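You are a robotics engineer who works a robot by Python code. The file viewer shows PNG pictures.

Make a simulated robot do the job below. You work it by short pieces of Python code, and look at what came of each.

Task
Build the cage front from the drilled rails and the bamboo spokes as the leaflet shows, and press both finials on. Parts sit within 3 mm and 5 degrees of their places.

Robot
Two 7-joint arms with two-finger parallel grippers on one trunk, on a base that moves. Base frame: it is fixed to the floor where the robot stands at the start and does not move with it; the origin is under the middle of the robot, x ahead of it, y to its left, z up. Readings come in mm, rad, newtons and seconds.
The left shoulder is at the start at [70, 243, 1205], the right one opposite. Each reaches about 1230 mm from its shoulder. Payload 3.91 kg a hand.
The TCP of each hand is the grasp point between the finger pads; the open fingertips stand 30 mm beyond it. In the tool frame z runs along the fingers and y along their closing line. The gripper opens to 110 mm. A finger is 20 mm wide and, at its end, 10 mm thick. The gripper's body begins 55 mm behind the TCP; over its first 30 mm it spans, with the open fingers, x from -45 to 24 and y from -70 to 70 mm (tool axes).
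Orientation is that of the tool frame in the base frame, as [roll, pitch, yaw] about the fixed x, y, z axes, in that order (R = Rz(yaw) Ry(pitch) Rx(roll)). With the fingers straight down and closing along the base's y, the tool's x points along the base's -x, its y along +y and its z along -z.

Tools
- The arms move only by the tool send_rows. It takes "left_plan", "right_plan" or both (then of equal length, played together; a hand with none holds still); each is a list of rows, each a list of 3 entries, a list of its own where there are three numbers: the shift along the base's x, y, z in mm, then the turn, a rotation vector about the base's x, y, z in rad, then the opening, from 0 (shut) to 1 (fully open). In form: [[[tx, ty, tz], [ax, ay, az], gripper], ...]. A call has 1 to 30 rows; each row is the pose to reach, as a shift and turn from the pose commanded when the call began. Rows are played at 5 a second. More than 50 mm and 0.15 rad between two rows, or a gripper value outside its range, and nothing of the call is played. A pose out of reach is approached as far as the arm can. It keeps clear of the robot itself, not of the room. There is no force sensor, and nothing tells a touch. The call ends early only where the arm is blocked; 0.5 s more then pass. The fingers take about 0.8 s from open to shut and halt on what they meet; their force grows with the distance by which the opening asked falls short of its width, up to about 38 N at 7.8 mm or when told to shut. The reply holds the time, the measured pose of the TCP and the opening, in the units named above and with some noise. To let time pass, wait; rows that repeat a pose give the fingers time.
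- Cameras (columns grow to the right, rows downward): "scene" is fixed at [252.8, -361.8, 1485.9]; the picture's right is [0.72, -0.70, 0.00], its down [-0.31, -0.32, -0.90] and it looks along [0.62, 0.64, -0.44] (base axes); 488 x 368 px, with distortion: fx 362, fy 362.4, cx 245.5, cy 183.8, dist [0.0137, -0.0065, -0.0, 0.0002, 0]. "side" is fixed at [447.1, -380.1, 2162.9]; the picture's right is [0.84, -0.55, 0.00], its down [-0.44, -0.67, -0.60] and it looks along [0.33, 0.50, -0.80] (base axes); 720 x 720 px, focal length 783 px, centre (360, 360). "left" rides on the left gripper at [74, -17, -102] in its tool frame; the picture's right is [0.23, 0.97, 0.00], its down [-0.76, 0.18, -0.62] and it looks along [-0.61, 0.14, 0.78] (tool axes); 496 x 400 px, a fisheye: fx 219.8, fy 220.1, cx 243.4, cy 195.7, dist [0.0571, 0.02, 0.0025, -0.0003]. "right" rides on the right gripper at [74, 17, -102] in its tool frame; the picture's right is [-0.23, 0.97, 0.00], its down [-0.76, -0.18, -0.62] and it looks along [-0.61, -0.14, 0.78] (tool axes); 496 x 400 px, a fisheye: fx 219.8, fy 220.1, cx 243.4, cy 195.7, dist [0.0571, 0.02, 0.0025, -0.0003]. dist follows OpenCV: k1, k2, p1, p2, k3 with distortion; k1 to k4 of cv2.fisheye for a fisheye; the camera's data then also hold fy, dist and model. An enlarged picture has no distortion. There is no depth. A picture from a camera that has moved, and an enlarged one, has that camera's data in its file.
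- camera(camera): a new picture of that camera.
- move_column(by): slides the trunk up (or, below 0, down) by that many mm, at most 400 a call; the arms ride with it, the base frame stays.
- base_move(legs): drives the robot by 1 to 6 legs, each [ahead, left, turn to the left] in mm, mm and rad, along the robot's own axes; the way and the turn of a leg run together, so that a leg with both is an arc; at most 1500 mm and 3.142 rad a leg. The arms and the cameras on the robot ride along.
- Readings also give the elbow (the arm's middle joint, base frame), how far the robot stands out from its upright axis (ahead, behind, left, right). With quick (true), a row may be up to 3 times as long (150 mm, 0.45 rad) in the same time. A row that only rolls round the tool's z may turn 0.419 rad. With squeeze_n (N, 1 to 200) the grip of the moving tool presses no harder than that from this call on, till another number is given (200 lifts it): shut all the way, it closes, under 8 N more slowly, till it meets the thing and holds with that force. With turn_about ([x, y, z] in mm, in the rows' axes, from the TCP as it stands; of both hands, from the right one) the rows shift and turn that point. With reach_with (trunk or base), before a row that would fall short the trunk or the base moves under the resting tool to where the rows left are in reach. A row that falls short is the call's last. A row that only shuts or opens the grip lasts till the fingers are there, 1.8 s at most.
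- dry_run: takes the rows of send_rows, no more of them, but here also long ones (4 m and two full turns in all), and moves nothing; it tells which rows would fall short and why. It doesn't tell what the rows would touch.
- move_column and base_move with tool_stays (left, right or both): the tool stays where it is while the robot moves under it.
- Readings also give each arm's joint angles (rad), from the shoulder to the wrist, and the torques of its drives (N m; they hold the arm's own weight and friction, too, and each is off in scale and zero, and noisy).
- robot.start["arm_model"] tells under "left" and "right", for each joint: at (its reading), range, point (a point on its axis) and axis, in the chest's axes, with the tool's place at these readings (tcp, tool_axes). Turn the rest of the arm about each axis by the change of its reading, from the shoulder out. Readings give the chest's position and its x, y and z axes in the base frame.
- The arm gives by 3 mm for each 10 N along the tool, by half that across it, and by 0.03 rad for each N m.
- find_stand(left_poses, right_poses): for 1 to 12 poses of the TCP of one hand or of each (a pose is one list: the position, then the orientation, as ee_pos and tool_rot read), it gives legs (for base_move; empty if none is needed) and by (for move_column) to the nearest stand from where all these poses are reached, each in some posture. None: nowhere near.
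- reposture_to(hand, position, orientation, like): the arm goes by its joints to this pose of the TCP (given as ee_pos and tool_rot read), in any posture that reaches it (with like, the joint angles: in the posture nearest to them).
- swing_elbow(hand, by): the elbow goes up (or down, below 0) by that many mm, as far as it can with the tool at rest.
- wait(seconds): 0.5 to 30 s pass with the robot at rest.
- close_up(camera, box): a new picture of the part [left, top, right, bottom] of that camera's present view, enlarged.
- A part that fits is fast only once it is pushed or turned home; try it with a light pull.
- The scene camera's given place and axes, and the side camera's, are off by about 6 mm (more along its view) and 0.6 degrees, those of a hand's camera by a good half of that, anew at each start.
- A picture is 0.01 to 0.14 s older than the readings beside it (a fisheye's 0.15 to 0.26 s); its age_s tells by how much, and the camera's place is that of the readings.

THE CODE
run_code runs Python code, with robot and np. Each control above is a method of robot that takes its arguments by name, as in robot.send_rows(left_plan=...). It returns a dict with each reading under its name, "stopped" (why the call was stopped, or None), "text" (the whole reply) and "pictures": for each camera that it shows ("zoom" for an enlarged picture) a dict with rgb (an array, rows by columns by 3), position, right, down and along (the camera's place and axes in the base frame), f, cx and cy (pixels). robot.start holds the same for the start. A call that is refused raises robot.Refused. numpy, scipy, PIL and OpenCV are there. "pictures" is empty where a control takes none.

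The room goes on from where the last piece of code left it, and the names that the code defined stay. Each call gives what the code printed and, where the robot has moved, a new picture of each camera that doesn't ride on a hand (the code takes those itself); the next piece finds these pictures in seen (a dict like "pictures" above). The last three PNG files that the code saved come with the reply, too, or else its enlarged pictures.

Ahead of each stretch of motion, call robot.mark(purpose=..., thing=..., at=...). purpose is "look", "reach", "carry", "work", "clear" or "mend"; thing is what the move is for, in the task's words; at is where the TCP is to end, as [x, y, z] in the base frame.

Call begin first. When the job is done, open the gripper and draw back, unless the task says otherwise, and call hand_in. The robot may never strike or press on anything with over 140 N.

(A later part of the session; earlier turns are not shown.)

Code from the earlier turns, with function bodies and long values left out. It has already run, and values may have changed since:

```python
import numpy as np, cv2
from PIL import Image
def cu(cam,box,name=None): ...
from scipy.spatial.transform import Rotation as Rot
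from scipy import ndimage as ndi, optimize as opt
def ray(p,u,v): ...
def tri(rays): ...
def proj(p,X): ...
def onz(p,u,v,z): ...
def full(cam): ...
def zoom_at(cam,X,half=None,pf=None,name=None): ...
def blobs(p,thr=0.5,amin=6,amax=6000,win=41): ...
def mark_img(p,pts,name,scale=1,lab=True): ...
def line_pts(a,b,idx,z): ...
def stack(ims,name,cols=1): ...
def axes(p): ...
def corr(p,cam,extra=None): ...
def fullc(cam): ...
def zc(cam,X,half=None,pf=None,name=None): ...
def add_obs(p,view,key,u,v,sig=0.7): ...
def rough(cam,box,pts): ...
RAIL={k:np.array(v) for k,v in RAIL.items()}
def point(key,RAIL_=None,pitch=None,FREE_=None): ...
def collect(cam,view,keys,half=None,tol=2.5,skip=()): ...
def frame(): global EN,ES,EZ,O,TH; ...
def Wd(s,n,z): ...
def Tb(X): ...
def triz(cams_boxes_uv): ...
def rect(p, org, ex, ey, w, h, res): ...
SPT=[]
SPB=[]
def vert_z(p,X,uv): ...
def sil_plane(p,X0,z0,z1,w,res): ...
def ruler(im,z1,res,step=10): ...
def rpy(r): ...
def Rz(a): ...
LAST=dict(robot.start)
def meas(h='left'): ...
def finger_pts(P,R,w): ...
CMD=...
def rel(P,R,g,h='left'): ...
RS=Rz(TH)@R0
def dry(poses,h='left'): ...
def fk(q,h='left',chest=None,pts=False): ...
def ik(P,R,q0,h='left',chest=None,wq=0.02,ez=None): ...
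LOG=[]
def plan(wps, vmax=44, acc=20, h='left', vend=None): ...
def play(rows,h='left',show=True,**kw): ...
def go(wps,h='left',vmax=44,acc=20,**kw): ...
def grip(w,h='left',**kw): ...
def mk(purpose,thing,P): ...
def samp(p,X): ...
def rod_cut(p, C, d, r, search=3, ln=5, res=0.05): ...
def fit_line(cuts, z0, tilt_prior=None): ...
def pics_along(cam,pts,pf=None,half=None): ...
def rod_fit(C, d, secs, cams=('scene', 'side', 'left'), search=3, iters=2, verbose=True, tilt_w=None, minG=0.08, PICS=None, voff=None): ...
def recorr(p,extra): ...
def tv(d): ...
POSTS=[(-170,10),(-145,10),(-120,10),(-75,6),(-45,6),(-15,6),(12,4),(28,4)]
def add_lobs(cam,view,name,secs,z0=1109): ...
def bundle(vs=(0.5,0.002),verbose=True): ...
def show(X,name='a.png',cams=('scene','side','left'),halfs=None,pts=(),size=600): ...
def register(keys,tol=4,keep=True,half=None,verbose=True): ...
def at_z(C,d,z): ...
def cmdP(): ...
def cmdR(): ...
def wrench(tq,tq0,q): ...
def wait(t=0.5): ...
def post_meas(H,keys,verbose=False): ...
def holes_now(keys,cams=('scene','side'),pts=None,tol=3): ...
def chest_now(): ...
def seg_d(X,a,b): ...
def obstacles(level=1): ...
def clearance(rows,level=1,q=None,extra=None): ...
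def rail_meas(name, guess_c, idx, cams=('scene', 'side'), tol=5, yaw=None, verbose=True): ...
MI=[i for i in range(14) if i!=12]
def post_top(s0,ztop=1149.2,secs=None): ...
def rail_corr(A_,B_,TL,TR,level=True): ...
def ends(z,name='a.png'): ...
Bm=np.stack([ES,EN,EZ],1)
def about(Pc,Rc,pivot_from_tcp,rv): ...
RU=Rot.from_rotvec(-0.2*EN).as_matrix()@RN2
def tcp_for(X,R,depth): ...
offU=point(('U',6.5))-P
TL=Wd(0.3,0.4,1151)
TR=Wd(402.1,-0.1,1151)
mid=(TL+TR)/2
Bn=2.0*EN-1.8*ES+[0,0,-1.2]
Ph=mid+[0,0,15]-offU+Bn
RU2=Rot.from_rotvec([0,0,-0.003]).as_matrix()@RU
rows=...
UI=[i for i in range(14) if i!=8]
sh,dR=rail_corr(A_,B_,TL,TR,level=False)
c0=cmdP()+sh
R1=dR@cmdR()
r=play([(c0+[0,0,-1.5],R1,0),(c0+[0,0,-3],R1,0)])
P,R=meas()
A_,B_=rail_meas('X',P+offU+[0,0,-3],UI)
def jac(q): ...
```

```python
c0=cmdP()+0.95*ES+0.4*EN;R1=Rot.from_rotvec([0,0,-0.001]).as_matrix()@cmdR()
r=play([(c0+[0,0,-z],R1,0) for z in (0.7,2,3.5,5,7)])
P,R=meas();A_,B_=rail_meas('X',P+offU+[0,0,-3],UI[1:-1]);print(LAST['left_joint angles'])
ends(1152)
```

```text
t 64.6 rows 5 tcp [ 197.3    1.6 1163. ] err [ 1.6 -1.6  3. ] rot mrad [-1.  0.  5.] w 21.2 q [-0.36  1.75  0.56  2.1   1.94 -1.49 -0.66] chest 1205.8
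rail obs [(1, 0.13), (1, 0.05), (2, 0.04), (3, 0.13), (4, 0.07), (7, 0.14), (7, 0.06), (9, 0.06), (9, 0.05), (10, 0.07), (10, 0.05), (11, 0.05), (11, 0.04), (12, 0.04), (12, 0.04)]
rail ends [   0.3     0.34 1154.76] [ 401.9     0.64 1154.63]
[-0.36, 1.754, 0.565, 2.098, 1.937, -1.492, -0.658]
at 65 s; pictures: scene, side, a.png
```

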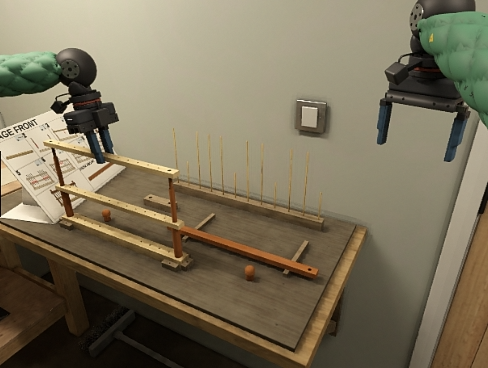

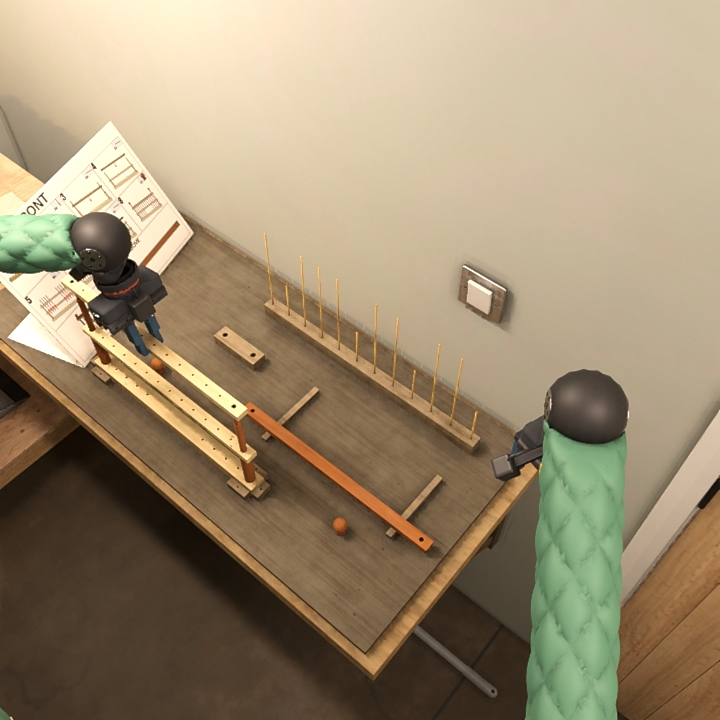

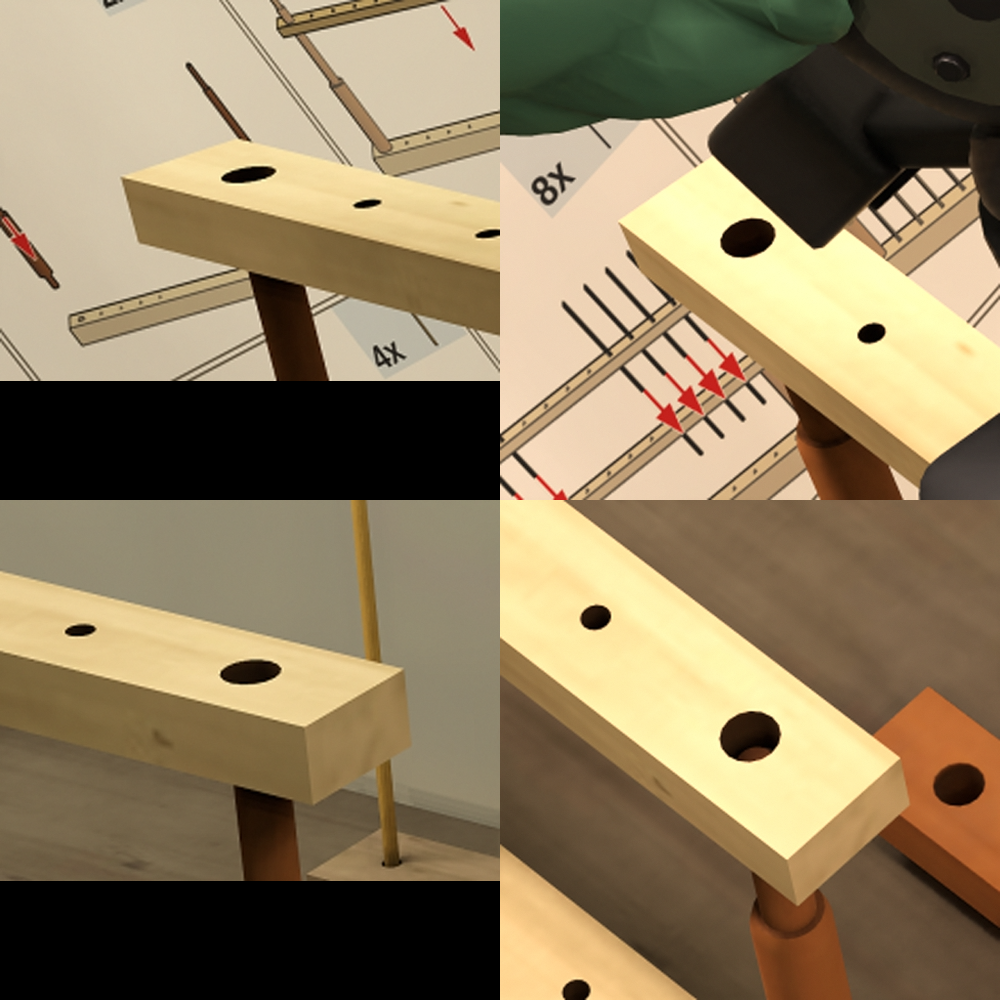

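```python
c0=cmdP()-0.3*EN;R1=cmdR()
r=play([(c0+[0,0,-z],R1,0) for z in (3,9,16,23,28,31,32.5)])
P,R=meas();A_,B_=rail_meas('X',P+offU+[0,0,-3],UI[1:-1])
ends(1122)
# spokes in the rack, from the two fixed cameras
def spoke_rack(i,cams=('scene','side'),voff=None,verbose=False):
    T,B0=SPT[i],SPB[i];d=(T-B0)/np.linalg.norm(T-B0);L=np.linalg.norm(T-B0)
    secs=[(-t,1.75) for t in np.linspace(8,L-10,6 if L>150 else 4)]
    return rod_fit(T,d,secs,cams=cams,voff=voff,verbose=verbose,search=3)
for i in (0,2): C,d=spoke_rack(i,verbose=True);print(Tb(C),tv(d),Tb(SPT[i]),Tb(SPB[i]))
```

```text
t 66.5 rows 7 tcp [ 198.8   -0.4 1131.3] err [ 3.1 -3.3  3.8] rot mrad [-1.  0.  5.] w 21.2 q [-0.38  1.74  0.54  2.12  1.9  -1.45 -0.66] chest 1205.8
rail obs [(1, 0.2), (1, 0.05), (2, 0.05), (3, 0.07), (4, 0.03), (7, 0.17), (7, 0.05), (9, 0.09), (9, 0.01), (10, 0.03), (10, 0.04), (11, 0.03), (11, 0.02), (12, 0.09), (12, 0.06)]
rail ends [   1.11   -1.52 1122.82] [ 402.72   -1.11 1122.6 ]
  scene [(-8, -0.01, 1.7), (-43, 0.04, 1.7), (-78, 0.05, 1.7), (-113, -0.13, 1.47), (-149, -0.1, 1.5), (-184, 0.13, 1.77)]
  side [(-8, -0.03, 1.7), (-43, -0.01, 1.72), (-78, -0.01, 1.67), (-113, 0.08, 1.67), (-149, 0.08, 1.72), (-184, -0.13, 1.47)]
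[ 147.083  325.104 1122.991] [-17.233  28.059] [ 145.274  326.138 1122.991] [149.175 319.328 928.601]
  scene [(-8, -0.04, 1.67), (-43, 0.02, 1.67), (-79, 0.02, 1.6), (-115, 0.03, 1.45), (-151, 0.0, 1.45), (-186, -0.03, 1.4)]
  side [(-8, -0.02, 1.72), (-43, 0.01, 1.7), (-79, -0.01, 1.67), (-115, 0.04, 1.67), (-151, 0.02, 1.7), (-186, -0.03, 1.6)]
[ 240.204  325.427 1124.443] [-14.751  33.917] [ 239.574  325.599 1124.443] [240.937 319.611 927.646]
at 66 s; pictures: scene, side, a.png
```

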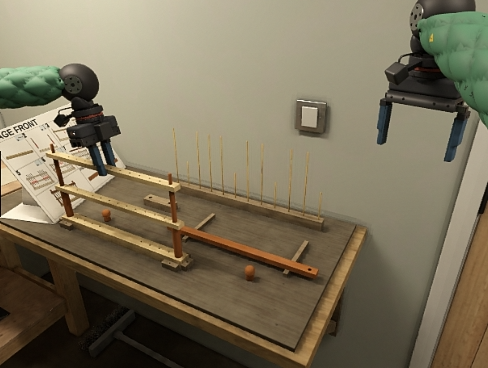

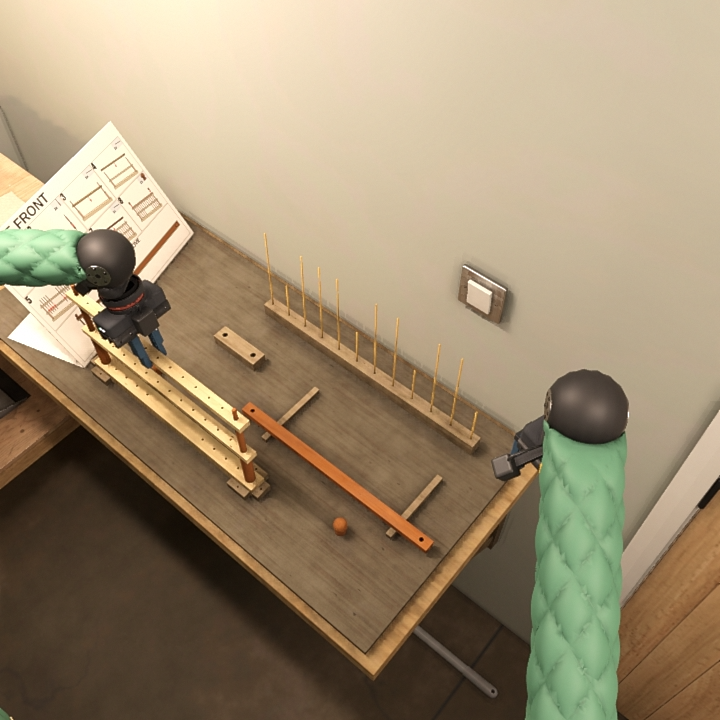

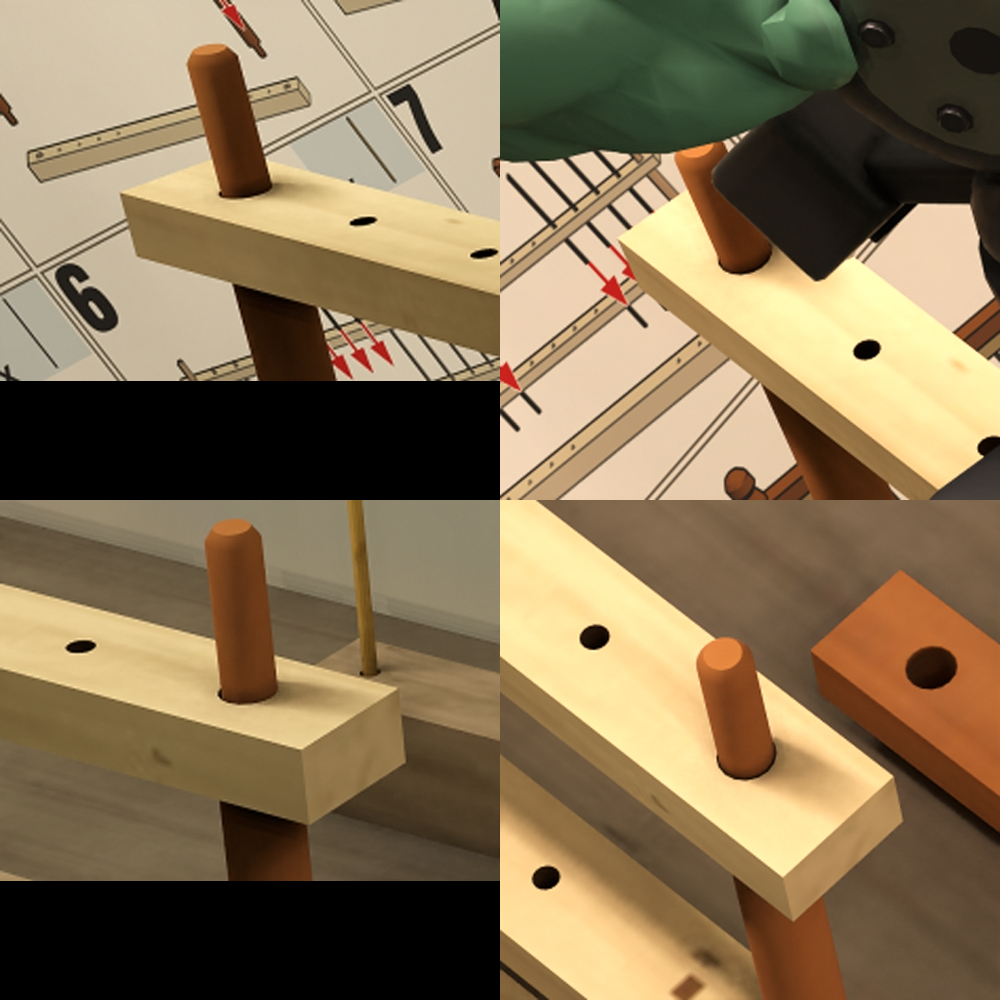

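```python
c0=cmdP();R1=cmdR()
SP={}
for i in range(12):
    C,d=spoke_rack(i);SP[i]=(C,d);print(i,Tb(C).round(1),tv(d).round(0),'foot',Tb(at_z(C,d,928.5)).round(1))
RACKS=np.polyval(np.polyfit(range(12),[Tb(at_z(*SP[i],928.5))[0] for i in range(12)],1),range(12));print(RACKS.round(1))
BIAS=3.8*EN-0.2*ES+np.array([0,0,-1.3])
def spoke_grasp(i,D):
    C,d=SP[i];ln=tv(d)[1]/1000;ztop=1124.6 if Tb(C)[2]>1100 else 1015
    Rg=Rot.from_rotvec(-ln*ES).as_matrix()@RS;up=-Rg[:,2]
    top=Wd(RACKS[i],Tb(at_z(C,d,ztop))[1],ztop)
    return top+up*(25-D),Rg,up
G,Rg,up=spoke_grasp(0,20);print(Tb(G),up@Bm)
rows=[(c0+[0,0,1.2],R1,28/110),(c0+[0,0,2],R1,34/110)]
sv=CMD['left'];CMD['left']=list(rows[-1])
rows2=plan([(c0+[0,0,62],R1,34/110,25),(G+BIAS+up*60,Rg,24/110,35),(G+BIAS,Rg,24/110,0,14)])
CMD['left']=sv
o=clearance(rows2,2);print(len(rows2))
t=robot.dry_run(left_plan=[rel(*x) for x in rows2[-30:]])['text'];print(t)
assert 'every row' in t and o[:,:3].min()>25
mk('clear','upper rail',c0+[0,0,60]);play(rows)
mk('reach','long spoke',G);play(rows2)
P,R=meas()
ps=show(P+R@[0,0,20],cams=('scene','left'),halfs={'left':40,'scene':14})
A_,B_=rail_meas('X',Wd(201,0,1122.7),UI[1:-1],tol=3);RAIL['U2']=np.array([*A_,np.arctan2(*(B_-A_)[1::-1])])
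A_,B_=rail_meas('X',Wd(201,0,1023),MI[1:-1],tol=3);RAIL['M2']=np.array([*A_,np.arctan2(*(B_-A_)[1::-1])])
A_,B_=rail_meas('X',Wd(201,0,923.2),[1,2,3,4,9,10,11,12],tol=3);RAIL['B2']=np.array([*A_,np.arctan2(*(B_-A_)[1::-1])])
```

```text
0 [ 147.1  325.1 1123. ] [-17.  28.] foot [150.5 319.6 928.5]
1 [ 195.7  321.1 1014.3] [3. 7.] foot [195.4 320.5 928.5]
2 [ 240.3  325.4 1124.4] [-14.  33.] foot [243.  318.9 928.5]
3 [ 284.1  325.7 1123.8] [-24.  35.] foot [288.7 318.8 928.5]
4 [ 328.9  325.  1123.3] [-25.  30.] foot [333.9 319.2 928.5]
5 [ 379.6  320.5 1013.8] [ 8. -5.] foot [378.9 320.9 928.5]
6 [ 419.9  325.9 1123.1] [-29.  34.] foot [425.6 319.2 928.5]
7 [ 469.3  325.2 1124.5] [-12.  29.] foot [471.6 319.5 928.5]
8 [ 517.5  320.5 1014.9] [5. 2.] foot [517.  320.4 928.5]
9 [ 559.4  324.9 1123.5] [-17.  26.] foot [562.7 319.9 928.5]
10 [ 606.8  324.5 1124.6] [-7. 18.] foot [608.2 321.  928.5]
11 [ 654.2  321.3 1014.7] [-5. 10.] foot [654.6 320.4 928.5]
[150.6 196.4 242.2 288.  333.8 379.6 425.4 471.2 517.  562.8 608.7 654.5]
[ 150.564  325.253 1129.598] [-0.     0.028  1.   ]
min clearance forearm/body/camera/fingers [146.  67.  80.   0.] ik err 0.0 q end [-0.88  2.35  0.51  1.19  2.22 -1.34  0.35]
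19
every row is in reach
t 67.4 rows 2 tcp [ 197.7    0.5 1131.6] err [ 2.1 -2.4  2.1] rot mrad [-3.  1.  0.] w 34.0 q [-0.38  1.74  0.54  2.11  1.9  -1.46 -0.67] chest 1205.8
t 71.6 rows 19 tcp [ 152.9  327.  1130.6] err [ 2.5 -2.   2.3] rot mrad [-3. -3. -2.] w 25.0 q [-0.86  2.34  0.51  1.21  2.22 -1.34  0.35] chest 1203.9
rail obs [(1, 0.1), (1, 0.09), (2, 0.05), (2, 0.06), (3, 0.05), (3, 0.04), (4, 0.06), (4, 0.06), (5, 0.07), (5, 0.1), (6, 0.04), (6, 0.03), (7, 0.08), (7, 0.06), (9, 0.2), (9, 0.03), (10, 0.15), (10, 0.06), (11, 0.04), (11, 0.04), (12, 0.0), (12, 0.04)]
rail ends [   0.75    0.01 1122.75] [ 402.35   -0.41 1122.61]
rail obs [(1, 0.03), (1, 0.07), (2, 0.06), (2, 0.06), (3, 0.09), (3, 0.02), (4, 0.15), (4, 0.07), (5, 0.07), (5, 0.05), (6, 0.03), (6, 0.02), (7, 0.07), (7, 0.05), (8, 0.05), (8, 0.03), (9, 0.05), (9, 0.02), (10, 0.02), (10, 0.07), (11, 0.09), (11, 0.07)]
rail ends [   0.26    0.23 1023.09] [ 401.86    0.22 1022.82]
rail obs [(1, 0.02), (1, 0.13), (2, 0.13), (2, 0.05), (3, 0.09), (3, 0.04), (4, 0.11), (4, 0.07), (9, 0.09), (9, 0.03), (10, 0.1), (10, 0.05), (11, 0.08), (11, 0.09), (12, 0.07), (12, 0.09)]
rail ends [  0.52   0.38 923.46] [402.12   0.12 923.14]
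at 72 s; pictures: scene, side, a.png
```

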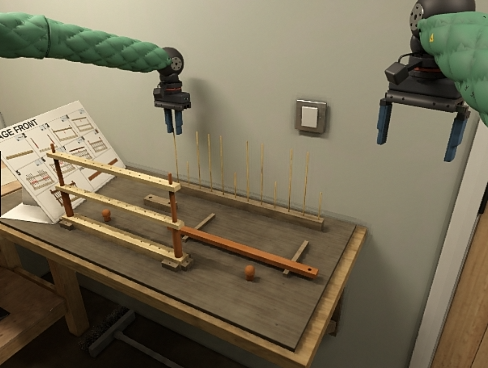

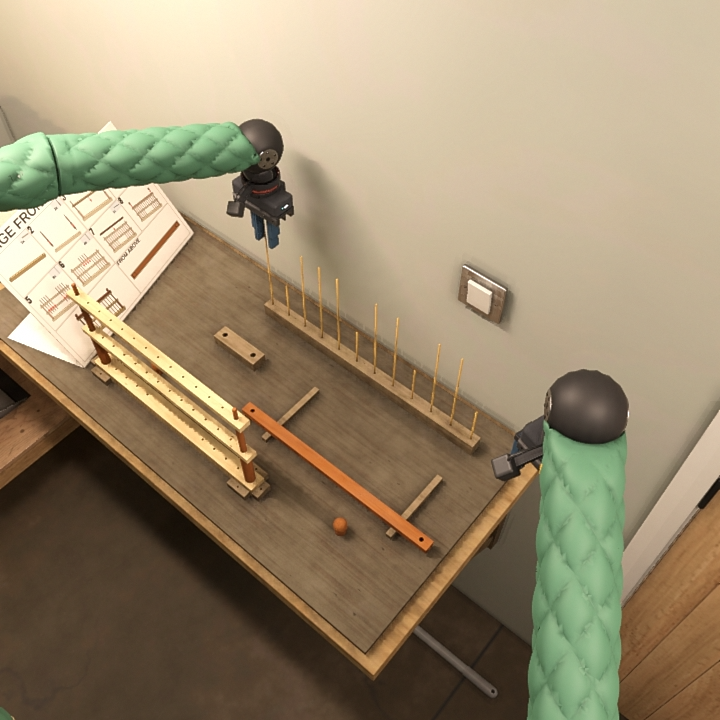

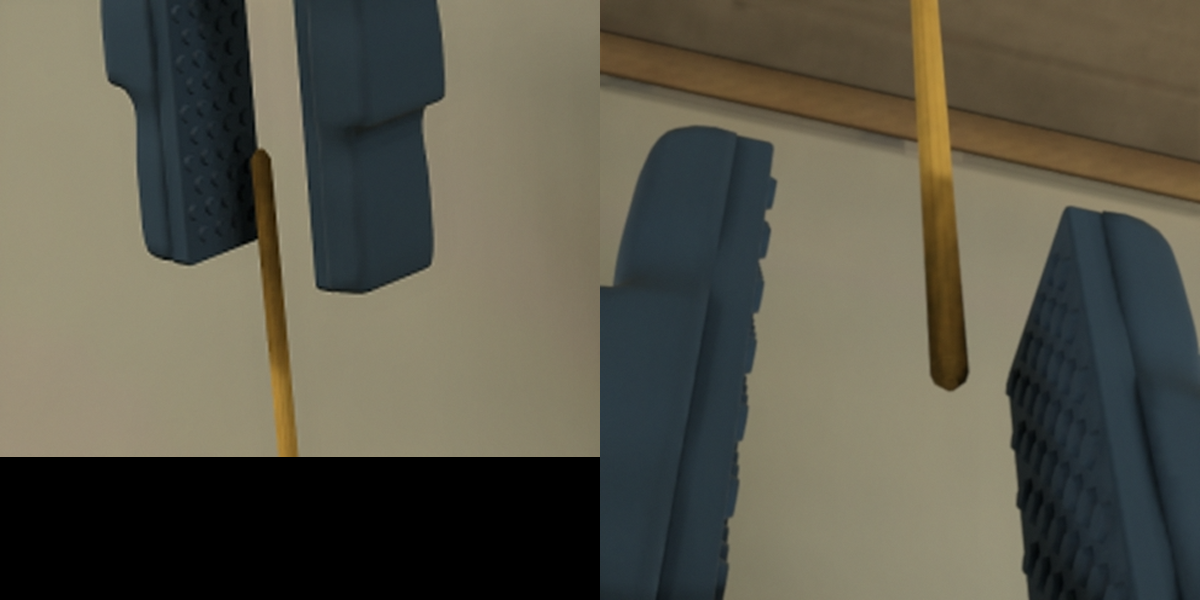

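```python
r=grip(0,squeeze_n=14);print(r['left_width'])
P,R=meas();zg=P[2]
ps=show(P+R@[0,0,20],'b.png',cams=('scene','left'),halfs={'left':40,'scene':14})
assert 0.5<r['left_width']<5
HU=point(('U2',1));Ph=HU+[0,0,238]+BIAS
c0=cmdP()
rows=plan([(c0+up*60,Rg,0,25,22),(Ph+110*EN+[0,0,35]+40*ES,RS,0,70),(Ph+[0,0,28],RS,0,16),(Ph,RS,0,0,9)],vmax=42,acc=14)
t=robot.dry_run(left_plan=[rel(*x) for x in rows])['text'];print(t,len(rows));assert 'every row' in t
mk('carry','long spoke',HU+[0,0,27])
play(rows);wait(0.6)
P,R=meas()
ps=show(HU+[0,0,12],pts=[HU])
p=fullc('left');Image.fromarray(p['rgb']).resize((992,800),Image.LANCZOS).save('c.png')
```

```text
t 73.4 rows 1 tcp [ 152.3  326.9 1130.7] err [ 1.9 -2.2  2.4] rot mrad [-3. -1.  0.] w 2.2 q [-0.86  2.34  0.51  1.21  2.22 -1.34  0.35] chest 1203.9
2.2
every row is in reach 18
t 77.6 rows 18 tcp [  32.4    2.  1361.4] err [ 1.  -1.8  1.9] rot mrad [-3. -3.  3.] w 2.2 q [ 0.24  2.03  0.08  1.82  2.09 -1.75  0.56] chest 1204.1
wait t 78.2 err [ 0.8 -1.6  2. ]
at 78 s; pictures: scene, side, b.png, a.png, c.png
```

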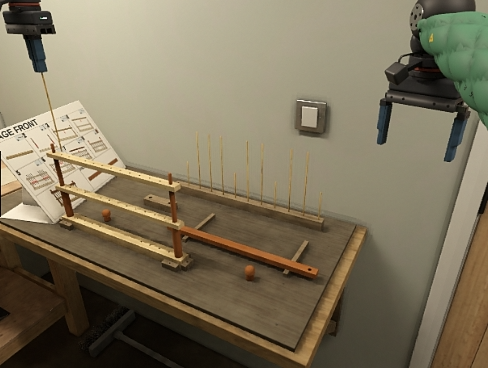

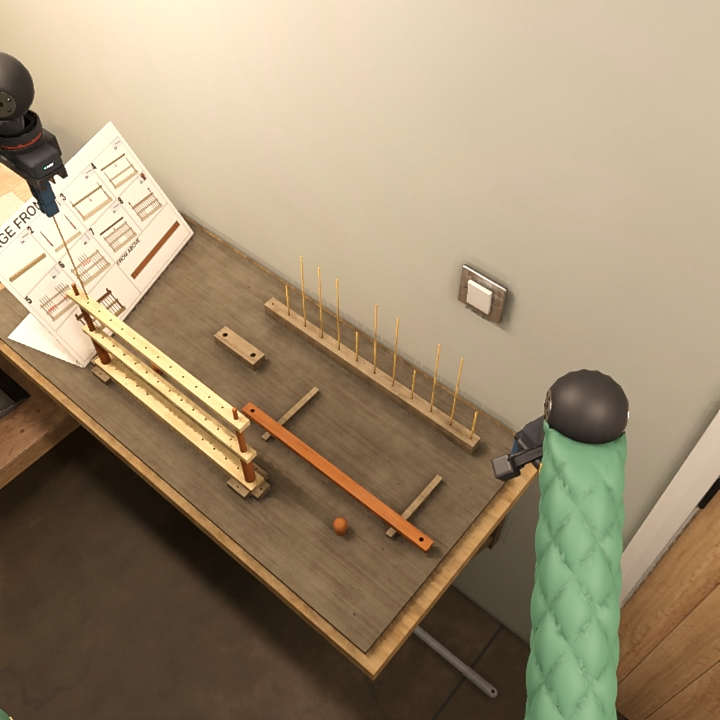

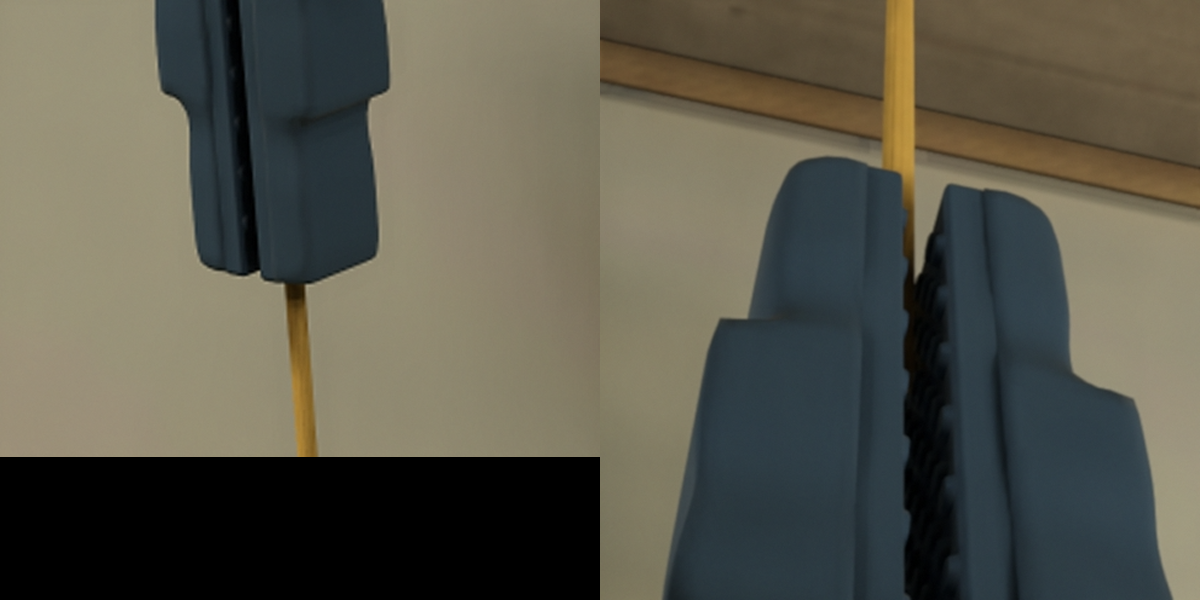

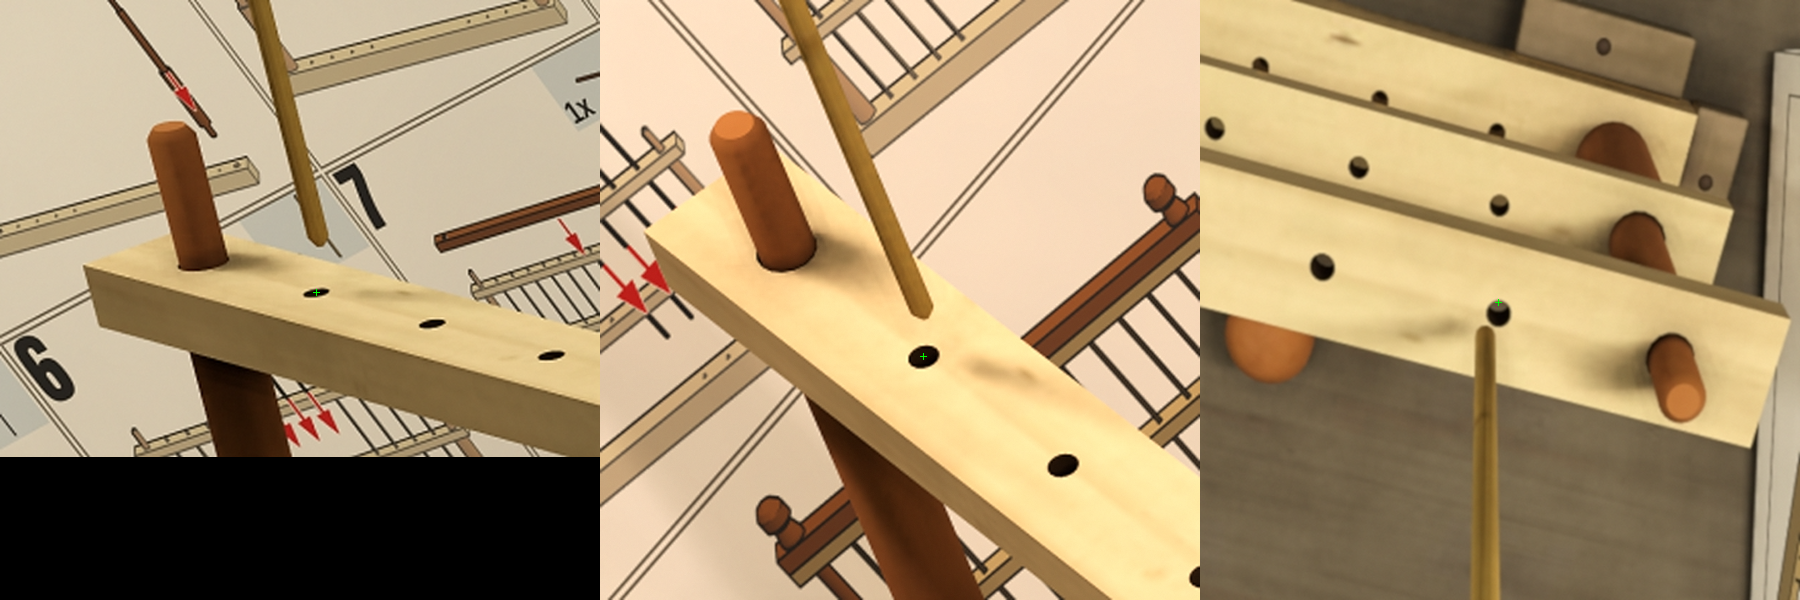

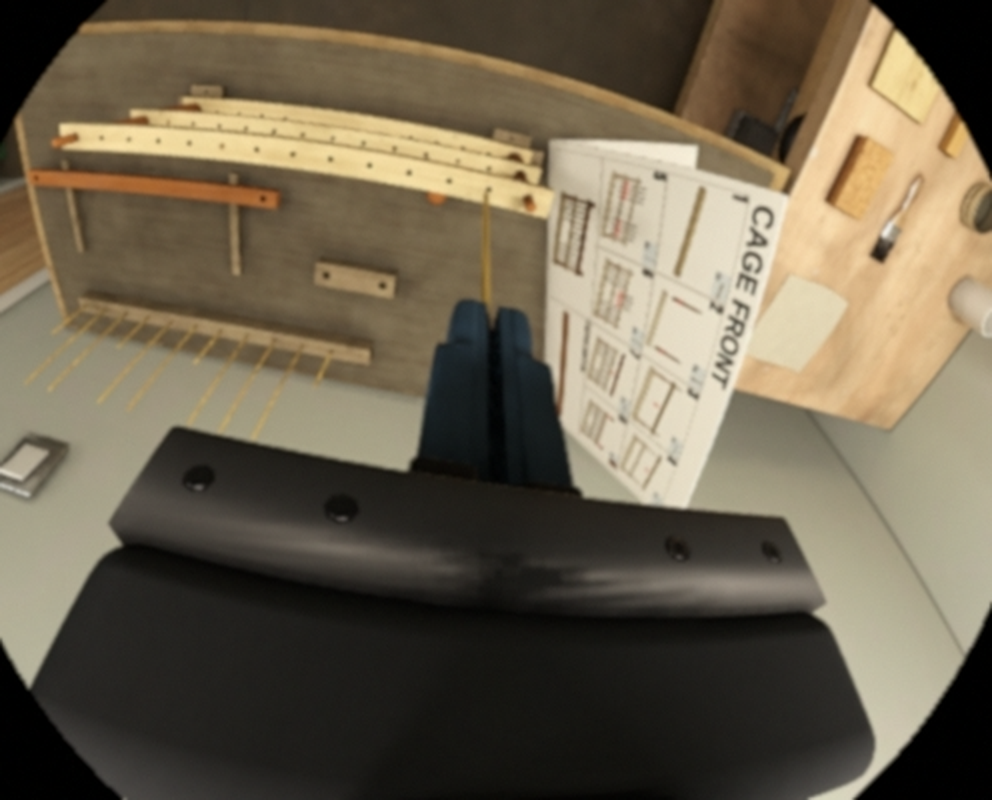

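```python
def blobs(p,thr=0.5,amin=6,amax=6000,win=41):
    g=p['rgb'].astype(float)[...,0]
    bg=ndi.grey_closing(ndi.gaussian_filter(g,1),size=(win,win))
    rel_=g/np.maximum(bg,1)
    lab,n=ndi.label(rel_<max(thr,0.58));out=[]
    for i,s in enumerate(ndi.find_objects(lab)):
        m=lab[s]==i+1;a0=m.sum()
        if a0<amin or a0>amax: continue
        yy,xx=np.nonzero(m);hull=cv2.convexHull(np.stack([xx,yy],1).astype('i4'));m2=np.zeros(m.shape,'u1');cv2.fillConvexPoly(m2,hull,1)
        yy,xx=np.nonzero(m2);a=len(yy)
        if a0/a<0.6: continue
        yy=yy+s[0].start;xx=xx+s[1].start
        C=np.cov(np.stack([xx,yy]));ev=np.linalg.eigvalsh(C)
        if ev[0]<=0: continue
        fill=a/(4*np.pi*np.sqrt(ev[0]*ev[1]))
        if fill<0.85 or ev[1]/ev[0]>25: continue
        out.append((xx.mean()+.5,yy.mean()+.5,a,4*np.sqrt(ev[1]),bg[int(yy.mean()),int(xx.mean())]))
    return out
FILLED=set()
def spoke_meas(i,Lg,verbose=False,D=20,tipz=None):
    P,R=meas();HU=point(('U2',i))
    keys=[(a,j) for a in('U2','M2') for j in range(max(1,i-3),min(13,i+4)) if j not in FILLED and (j!=i or a=='M2')]
    vo=register(keys,keep=False,verbose=verbose,tol=4.5,half=45)
    top=P+R@[0.8,0,25-D];d0=-R[:,2];zt=top[2]-Lg if tipz is None else tipz
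    lo=max(zt+7,HU[2]+9);hi=top[2]-D-12
    secs=[(z-top[2],1.72) for z in np.linspace(lo,hi,7)]
    C,d=rod_fit(top,d0,secs,voff=vo,verbose=verbose,search=5 if Lg>150 else 4,iters=3)
    e=Tb(at_z(C,d,HU[2]))-Tb(HU);print('spoke at hole',e[:2].round(2),'lean',tv(d).round(1),'at pads',(Tb(at_z(C,d,P[2]))-Tb(P))[:2].round(1))
    return C,d,e,vo
def tip_z(C,d,z0,z1,cam='scene',name=None):
    p=zc(cam,at_z(C,d,(z0+z1)/2),{'scene':14,'side':20}[cam]);zs=np.arange(z1,z0,-0.1);X=np.array([at_z(C,d,z) for z in zs])
    v=X[0]-p['position'];e=np.cross(v,d);e/=np.linalg.norm(e)
    im=samp(p,X[:,None,:]+np.arange(-6,6,0.1)[None,:,None]*e)
    lg=np.log(im+12);f=lg[...,0]-lg[...,2];c=ndi.gaussian_filter1d(f[:,56:64].mean(1),3)
    k=np.argmin(np.gradient(c));
    if name: Image.fromarray(cv2.resize(ruler(np.nan_to_num(im).astype('u1'),z1,.1,5),None,fx=2,fy=2)).save(name)
    return zs[k]
C,d,e,vo=spoke_meas(1,224,True)
zt=tip_z(C,d,1124,1146,name='a.png');zt2=tip_z(C,d,1126,1146,'side',name='b.png');print(zt,zt2,'tcp-tip',meas()[0][2]-zt)
```

```text
left10 7 res [0.08 0.08 0.02 0.04 0.07 0.06 0.01] off [-0.55 -1.47 -0.3 ] [0.8 1.8 0. ]
  scene [(-217, 0.01, 1.7), (-186, 0.01, 1.7), (-155, 0.01, 1.65), (-124, 0.04, 1.62), (-93, -0.01, 1.57), (-62, -0.04, 1.6), (-32, 0.09, 1.67)]
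  side [(-217, 0.01, 1.57), (-186, -0.02, 1.6), (-155, -0.0, 1.57), (-124, -0.0, 1.57), (-93, -0.03, 1.55), (-62, -0.01, 1.57), (-32, -0.01, 1.57)]
  left [(-217, -0.09, 1.57), (-186, -0.03, 1.77), (-155, 0.28, 1.47), (-124, 0.25, 1.47), (-93, -0.04, 1.72), (-62, -0.03, 1.72), (-32, -0.91, 2.02)]
spoke at hole [1.81 1.83] lean [-1.4 -2.5] at pads [ 0.9 -0.9]
1131.3000000000134 1130.600000000014 tcp-tip 230.19999999998663
at 78 s; pictures: a.png, b.png
```

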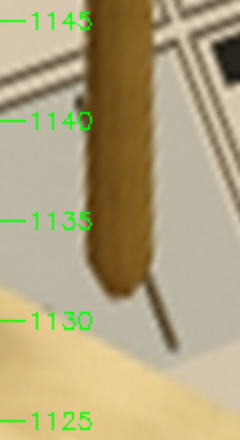

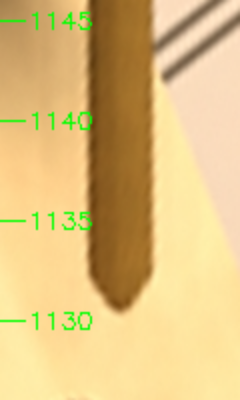

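```python
c0=cmdP()-1.9*ES-1.5*EN;R1=cmdR()
r=play([(c0+[0,0,-z]+(1.9*ES+1.5*EN)*f,R1,0) for z,f in ((2,.5),(4.5,.1),(6,0))]);wait(0.5)
C,d,e,vo=spoke_meas(1,224)
ps=show(HU+[0,0,5],pts=[HU],halfs={'scene':14,'side':20,'left':20})
```

```text
t 79.2 rows 3 tcp [  31.2   -0.7 1355.6] err [ 1.7 -3.   2.1] rot mrad [-2. -3.  3.] w 2.2 q [ 0.25  2.02  0.06  1.83  2.08 -1.75  0.56] chest 1204.1
wait t 79.7 err [ 1.7 -2.9  1.9]
spoke at hole [0.82 0.13] lean [-1.6 -2.4] at pads [0.9 0.1]
at 80 s; pictures: scene, side, a.png
```

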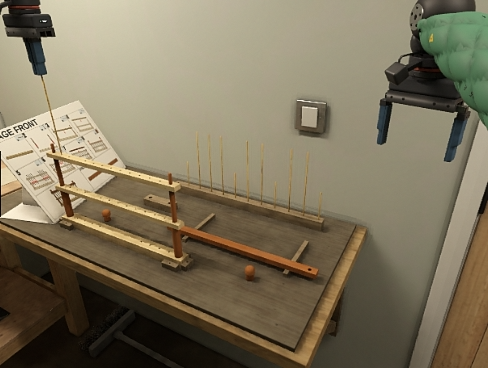

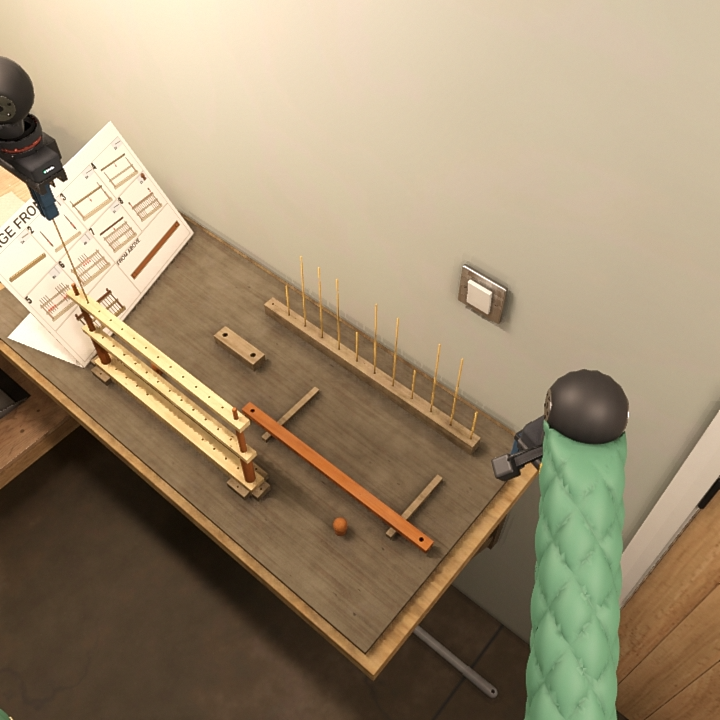

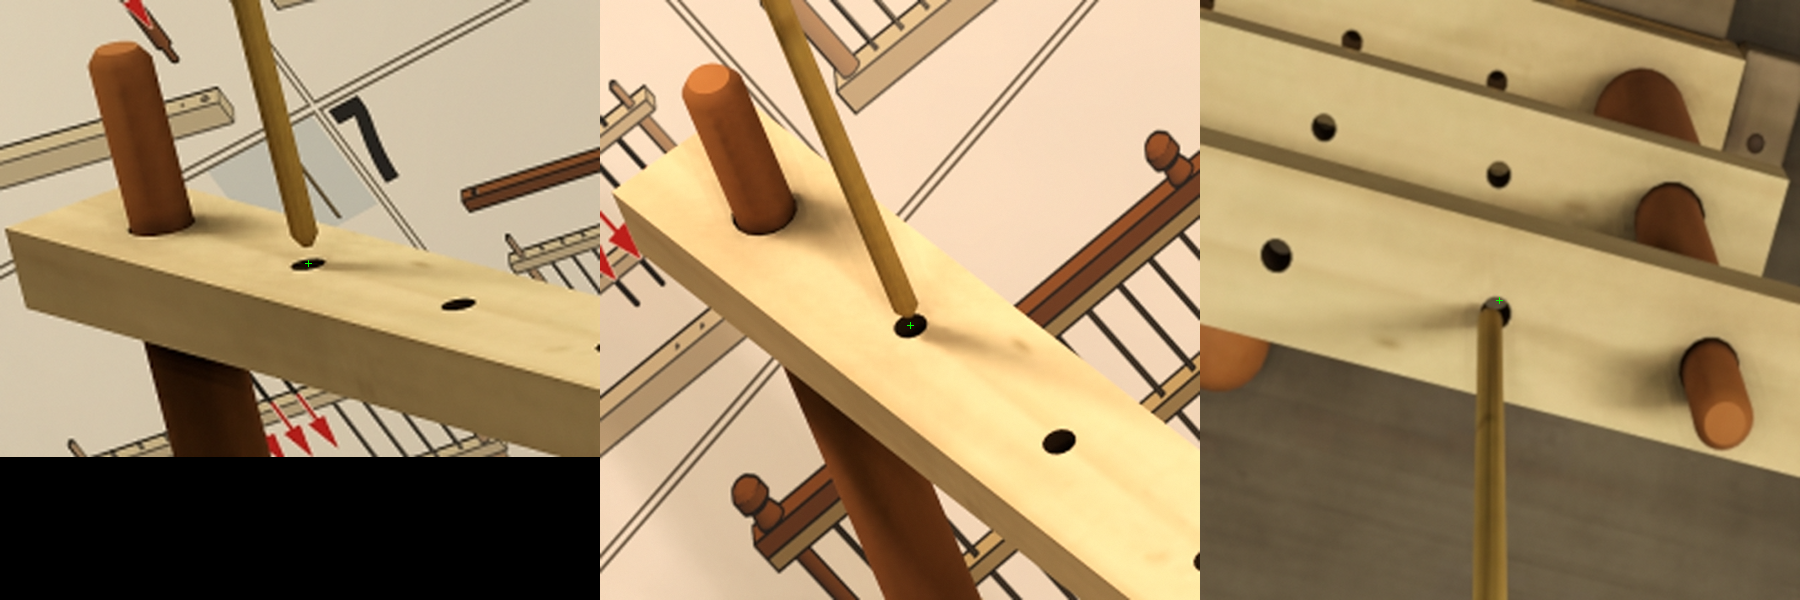

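```python
mk('work','long spoke',HU+[0,0,27])
c0=cmdP()-0.5*ES;R1=cmdR();z0=(meas()[0]-cmdP())[2]
r=play([(c0+[0,0,-z],R1,0) for z in (1.5,3,5,7)]);print('lag',(meas()[0]-cmdP())[2]-z0)
C,d,e,vo=spoke_meas(1,224)
ps=show(HU+[0,0,5],pts=[],halfs={'scene':14,'side':20,'left':20})
```

```text
t 80.9 rows 4 tcp [  29.6    1.5 1348.6] err [ 0.6 -0.8  2.1] rot mrad [-3. -3.  3.] w 2.2 q [ 0.26  2.01  0.05  1.83  2.08 -1.74  0.56] chest 1204.1
lag 0.1999999999998181
spoke at hole [-0.14  0.28] lean [-2.1 -1.6] at pads [ 1.4 -1.6]
at 81 s; pictures: scene, side, a.png
```

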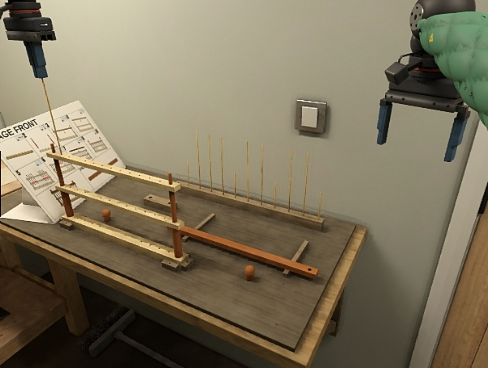

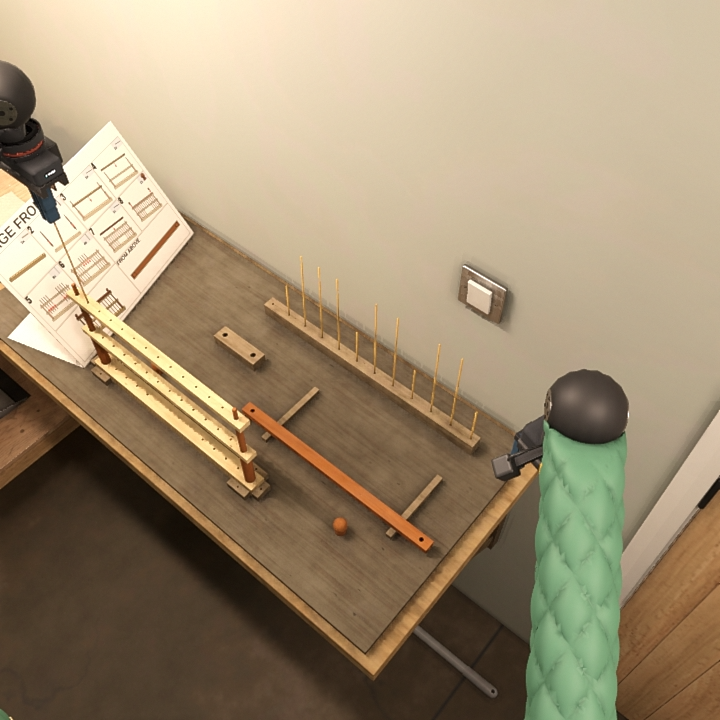

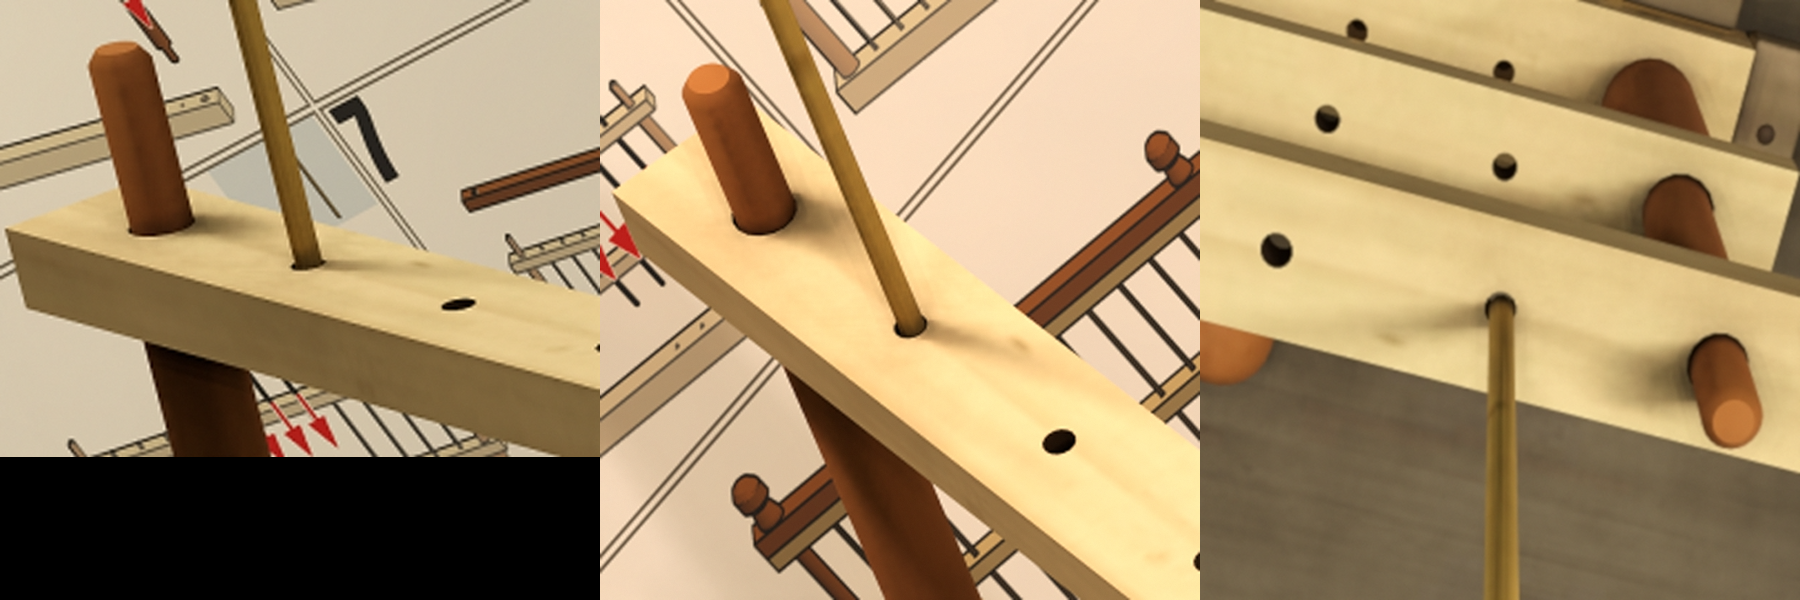

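```python
def rails_now(names=('U2','M2'),verbose=False):
    out={}
    for nme in names:
        idx=[j for j in range(1,13) if j not in FILLED and j not in BUSY and (nme,j) not in(('M2',12),('U2',8)) and not(nme=='B2' and 4<j<9)]
        if len(idx)<3: continue
        r0=RAIL[nme];A0=point((nme,0));u=(point((nme,13))-A0)/np.linalg.norm(point((nme,13))-A0)
        hn=holes_now([(nme,j) for j in idx],tol=3.5);js=[];E=[]
        for k,rr in hn.items():
            for o,dd in rr:
                X=o+dd*(r0[2]-o[2])/dd[2];js.append(k[1]);E.append((X-point(k))@Bm)
        js=np.array(js);E=np.array(E);ds=np.median(E[:,0]);w=np.ones(len(js))
        for it in range(6):
            A_=np.stack([np.ones(len(js)),(js-6.5)/6.5],1);x=np.linalg.lstsq(np.vstack([A_*w[:,None],[0,.3]]),np.append(E[:,1]*w,0),rcond=None)[0];w=1/np.sqrt(1+((A_@x-E[:,1])/.12)**2)
        out[nme]=(ds,x[0],x[1])
        if verbose: print(nme,'shift s %.2f n left %.2f right %.2f'%(ds,x[0]-x[1],x[0]+x[1]),len(js))
    return out
def hole_now(nme,i,sh): 
    ds,a,b=sh.get(nme,(0,0,0));return point((nme,i))+ds*ES+(a+b*(i-6.5)/6.5)*EN
BUSY={1}
def low_meas(i,tipz,level='M2',D=20,verbose=False):
    P,R=meas();sh=rails_now(verbose=verbose);sv={k:RAIL[k].copy() for k in sh}
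    for k in sh:
        a,b=hole_now(k,0,sh),hole_now(k,13,sh);sv[k]=(RAIL[k].copy(),np.array([*a,np.arctan2(*(b-a)[1::-1])]))
    for k in sh: RAIL[k]=sv[k][1]
    try:
        keys=[(a,j) for a in('U2','M2') for j in range(max(1,i-4),min(13,i+5)) if j not in FILLED and j!=i]
        vo=register(keys,keep=False,verbose=verbose,tol=4.5,half=50)
        H=point((level,i));HU=point(('U2',i))
        zs=[z for z in np.arange(1134,P[2]-36,22)]+[z for z in (1070,1058,1046,1036,975,960,945) if z>tipz+6]
        C,d=rod_fit(HU,EZ,[(z-HU[2],1.62) for z in zs],voff=vo,verbose=verbose,search=3,iters=3)
        e=Tb(at_z(C,d,H[2]))-Tb(H);eu=Tb(C)-Tb(HU)
    finally:
        for k in sh: RAIL[k]=sv[k][0]
    print('spoke at',level,e[:2].round(2),'in upper hole',eu[:2].round(2),'lean',tv(d).round(1),'rail shifts',{k:np.round(v,2).tolist() for k,v in sh.items()})
    return C,d,e,sh
c0=cmdP();R1=cmdR()
r=go([(c0+[0,0,-91],R1,0)],vmax=20,acc=8);wait(0.5)
C,d,e,sh=low_meas(1,1027,verbose=True)
ps=show(point(('M2',1))+[0,0,5],pts=[],halfs={'scene':14,'side':20,'left':20})
```

```text
t 83.0 rows 8 tcp [  30.     2.  1258.9] err [ 1.  -0.3  3.4] rot mrad [-3. -3.  3.] w 2.2 q [ 0.33  1.92 -0.1   1.93  1.97 -1.67  0.6 ] chest 1204.1
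wait t 83.5 err [ 0.9 -0.3  3.4]
U2 shift s 0.20 n left 0.04 right -0.09 20
M2 shift s 0.09 n left -0.07 right -0.07 20
left13 8 res [0.04 0.04 0.03 0.06 0.02 0.04 0.05 0.04] off [-1.35 -0.55 -1.75] [-0.8  0.5  0.6]
  scene [(11, 0.15, 1.62), (33, 0.12, 1.65), (55, 0.17, 1.7), (77, 0.17, 1.65), (99, 0.07, 1.65), (-52, 0.12, 1.65), (-64, 0.02, 1.65), (-76, 0.02, 1.65), (-86, -0.0, 1.67)]
  side [(11, -0.11, 1.57), (33, -0.11, 1.57), (55, -0.08, 1.55), (77, -0.11, 1.52), (99, -0.11, 1.57), (-52, 0.22, 1.85), (-64, -0.11, 1.62), (-76, -0.03, 1.5), (-86, -0.08, 1.6)]
  left [(11, 0.01, 1.62), (33, -0.17, 1.55), (55, -0.02, 1.7), (77, 0.05, 1.72), (99, -0.88, 1.95), (-76, -0.04, 1.52), (-86, 0.01, 1.62)]
spoke at M2 [ 1.03 -0.3 ] in upper hole [ 0.19 -0.11] lean [-2.4  0.4] rail shifts {'U2': [0.2, -0.03, -0.06], 'M2': [0.09, -0.07, -0.0]}
at 83 s; pictures: scene, side, a.png
```

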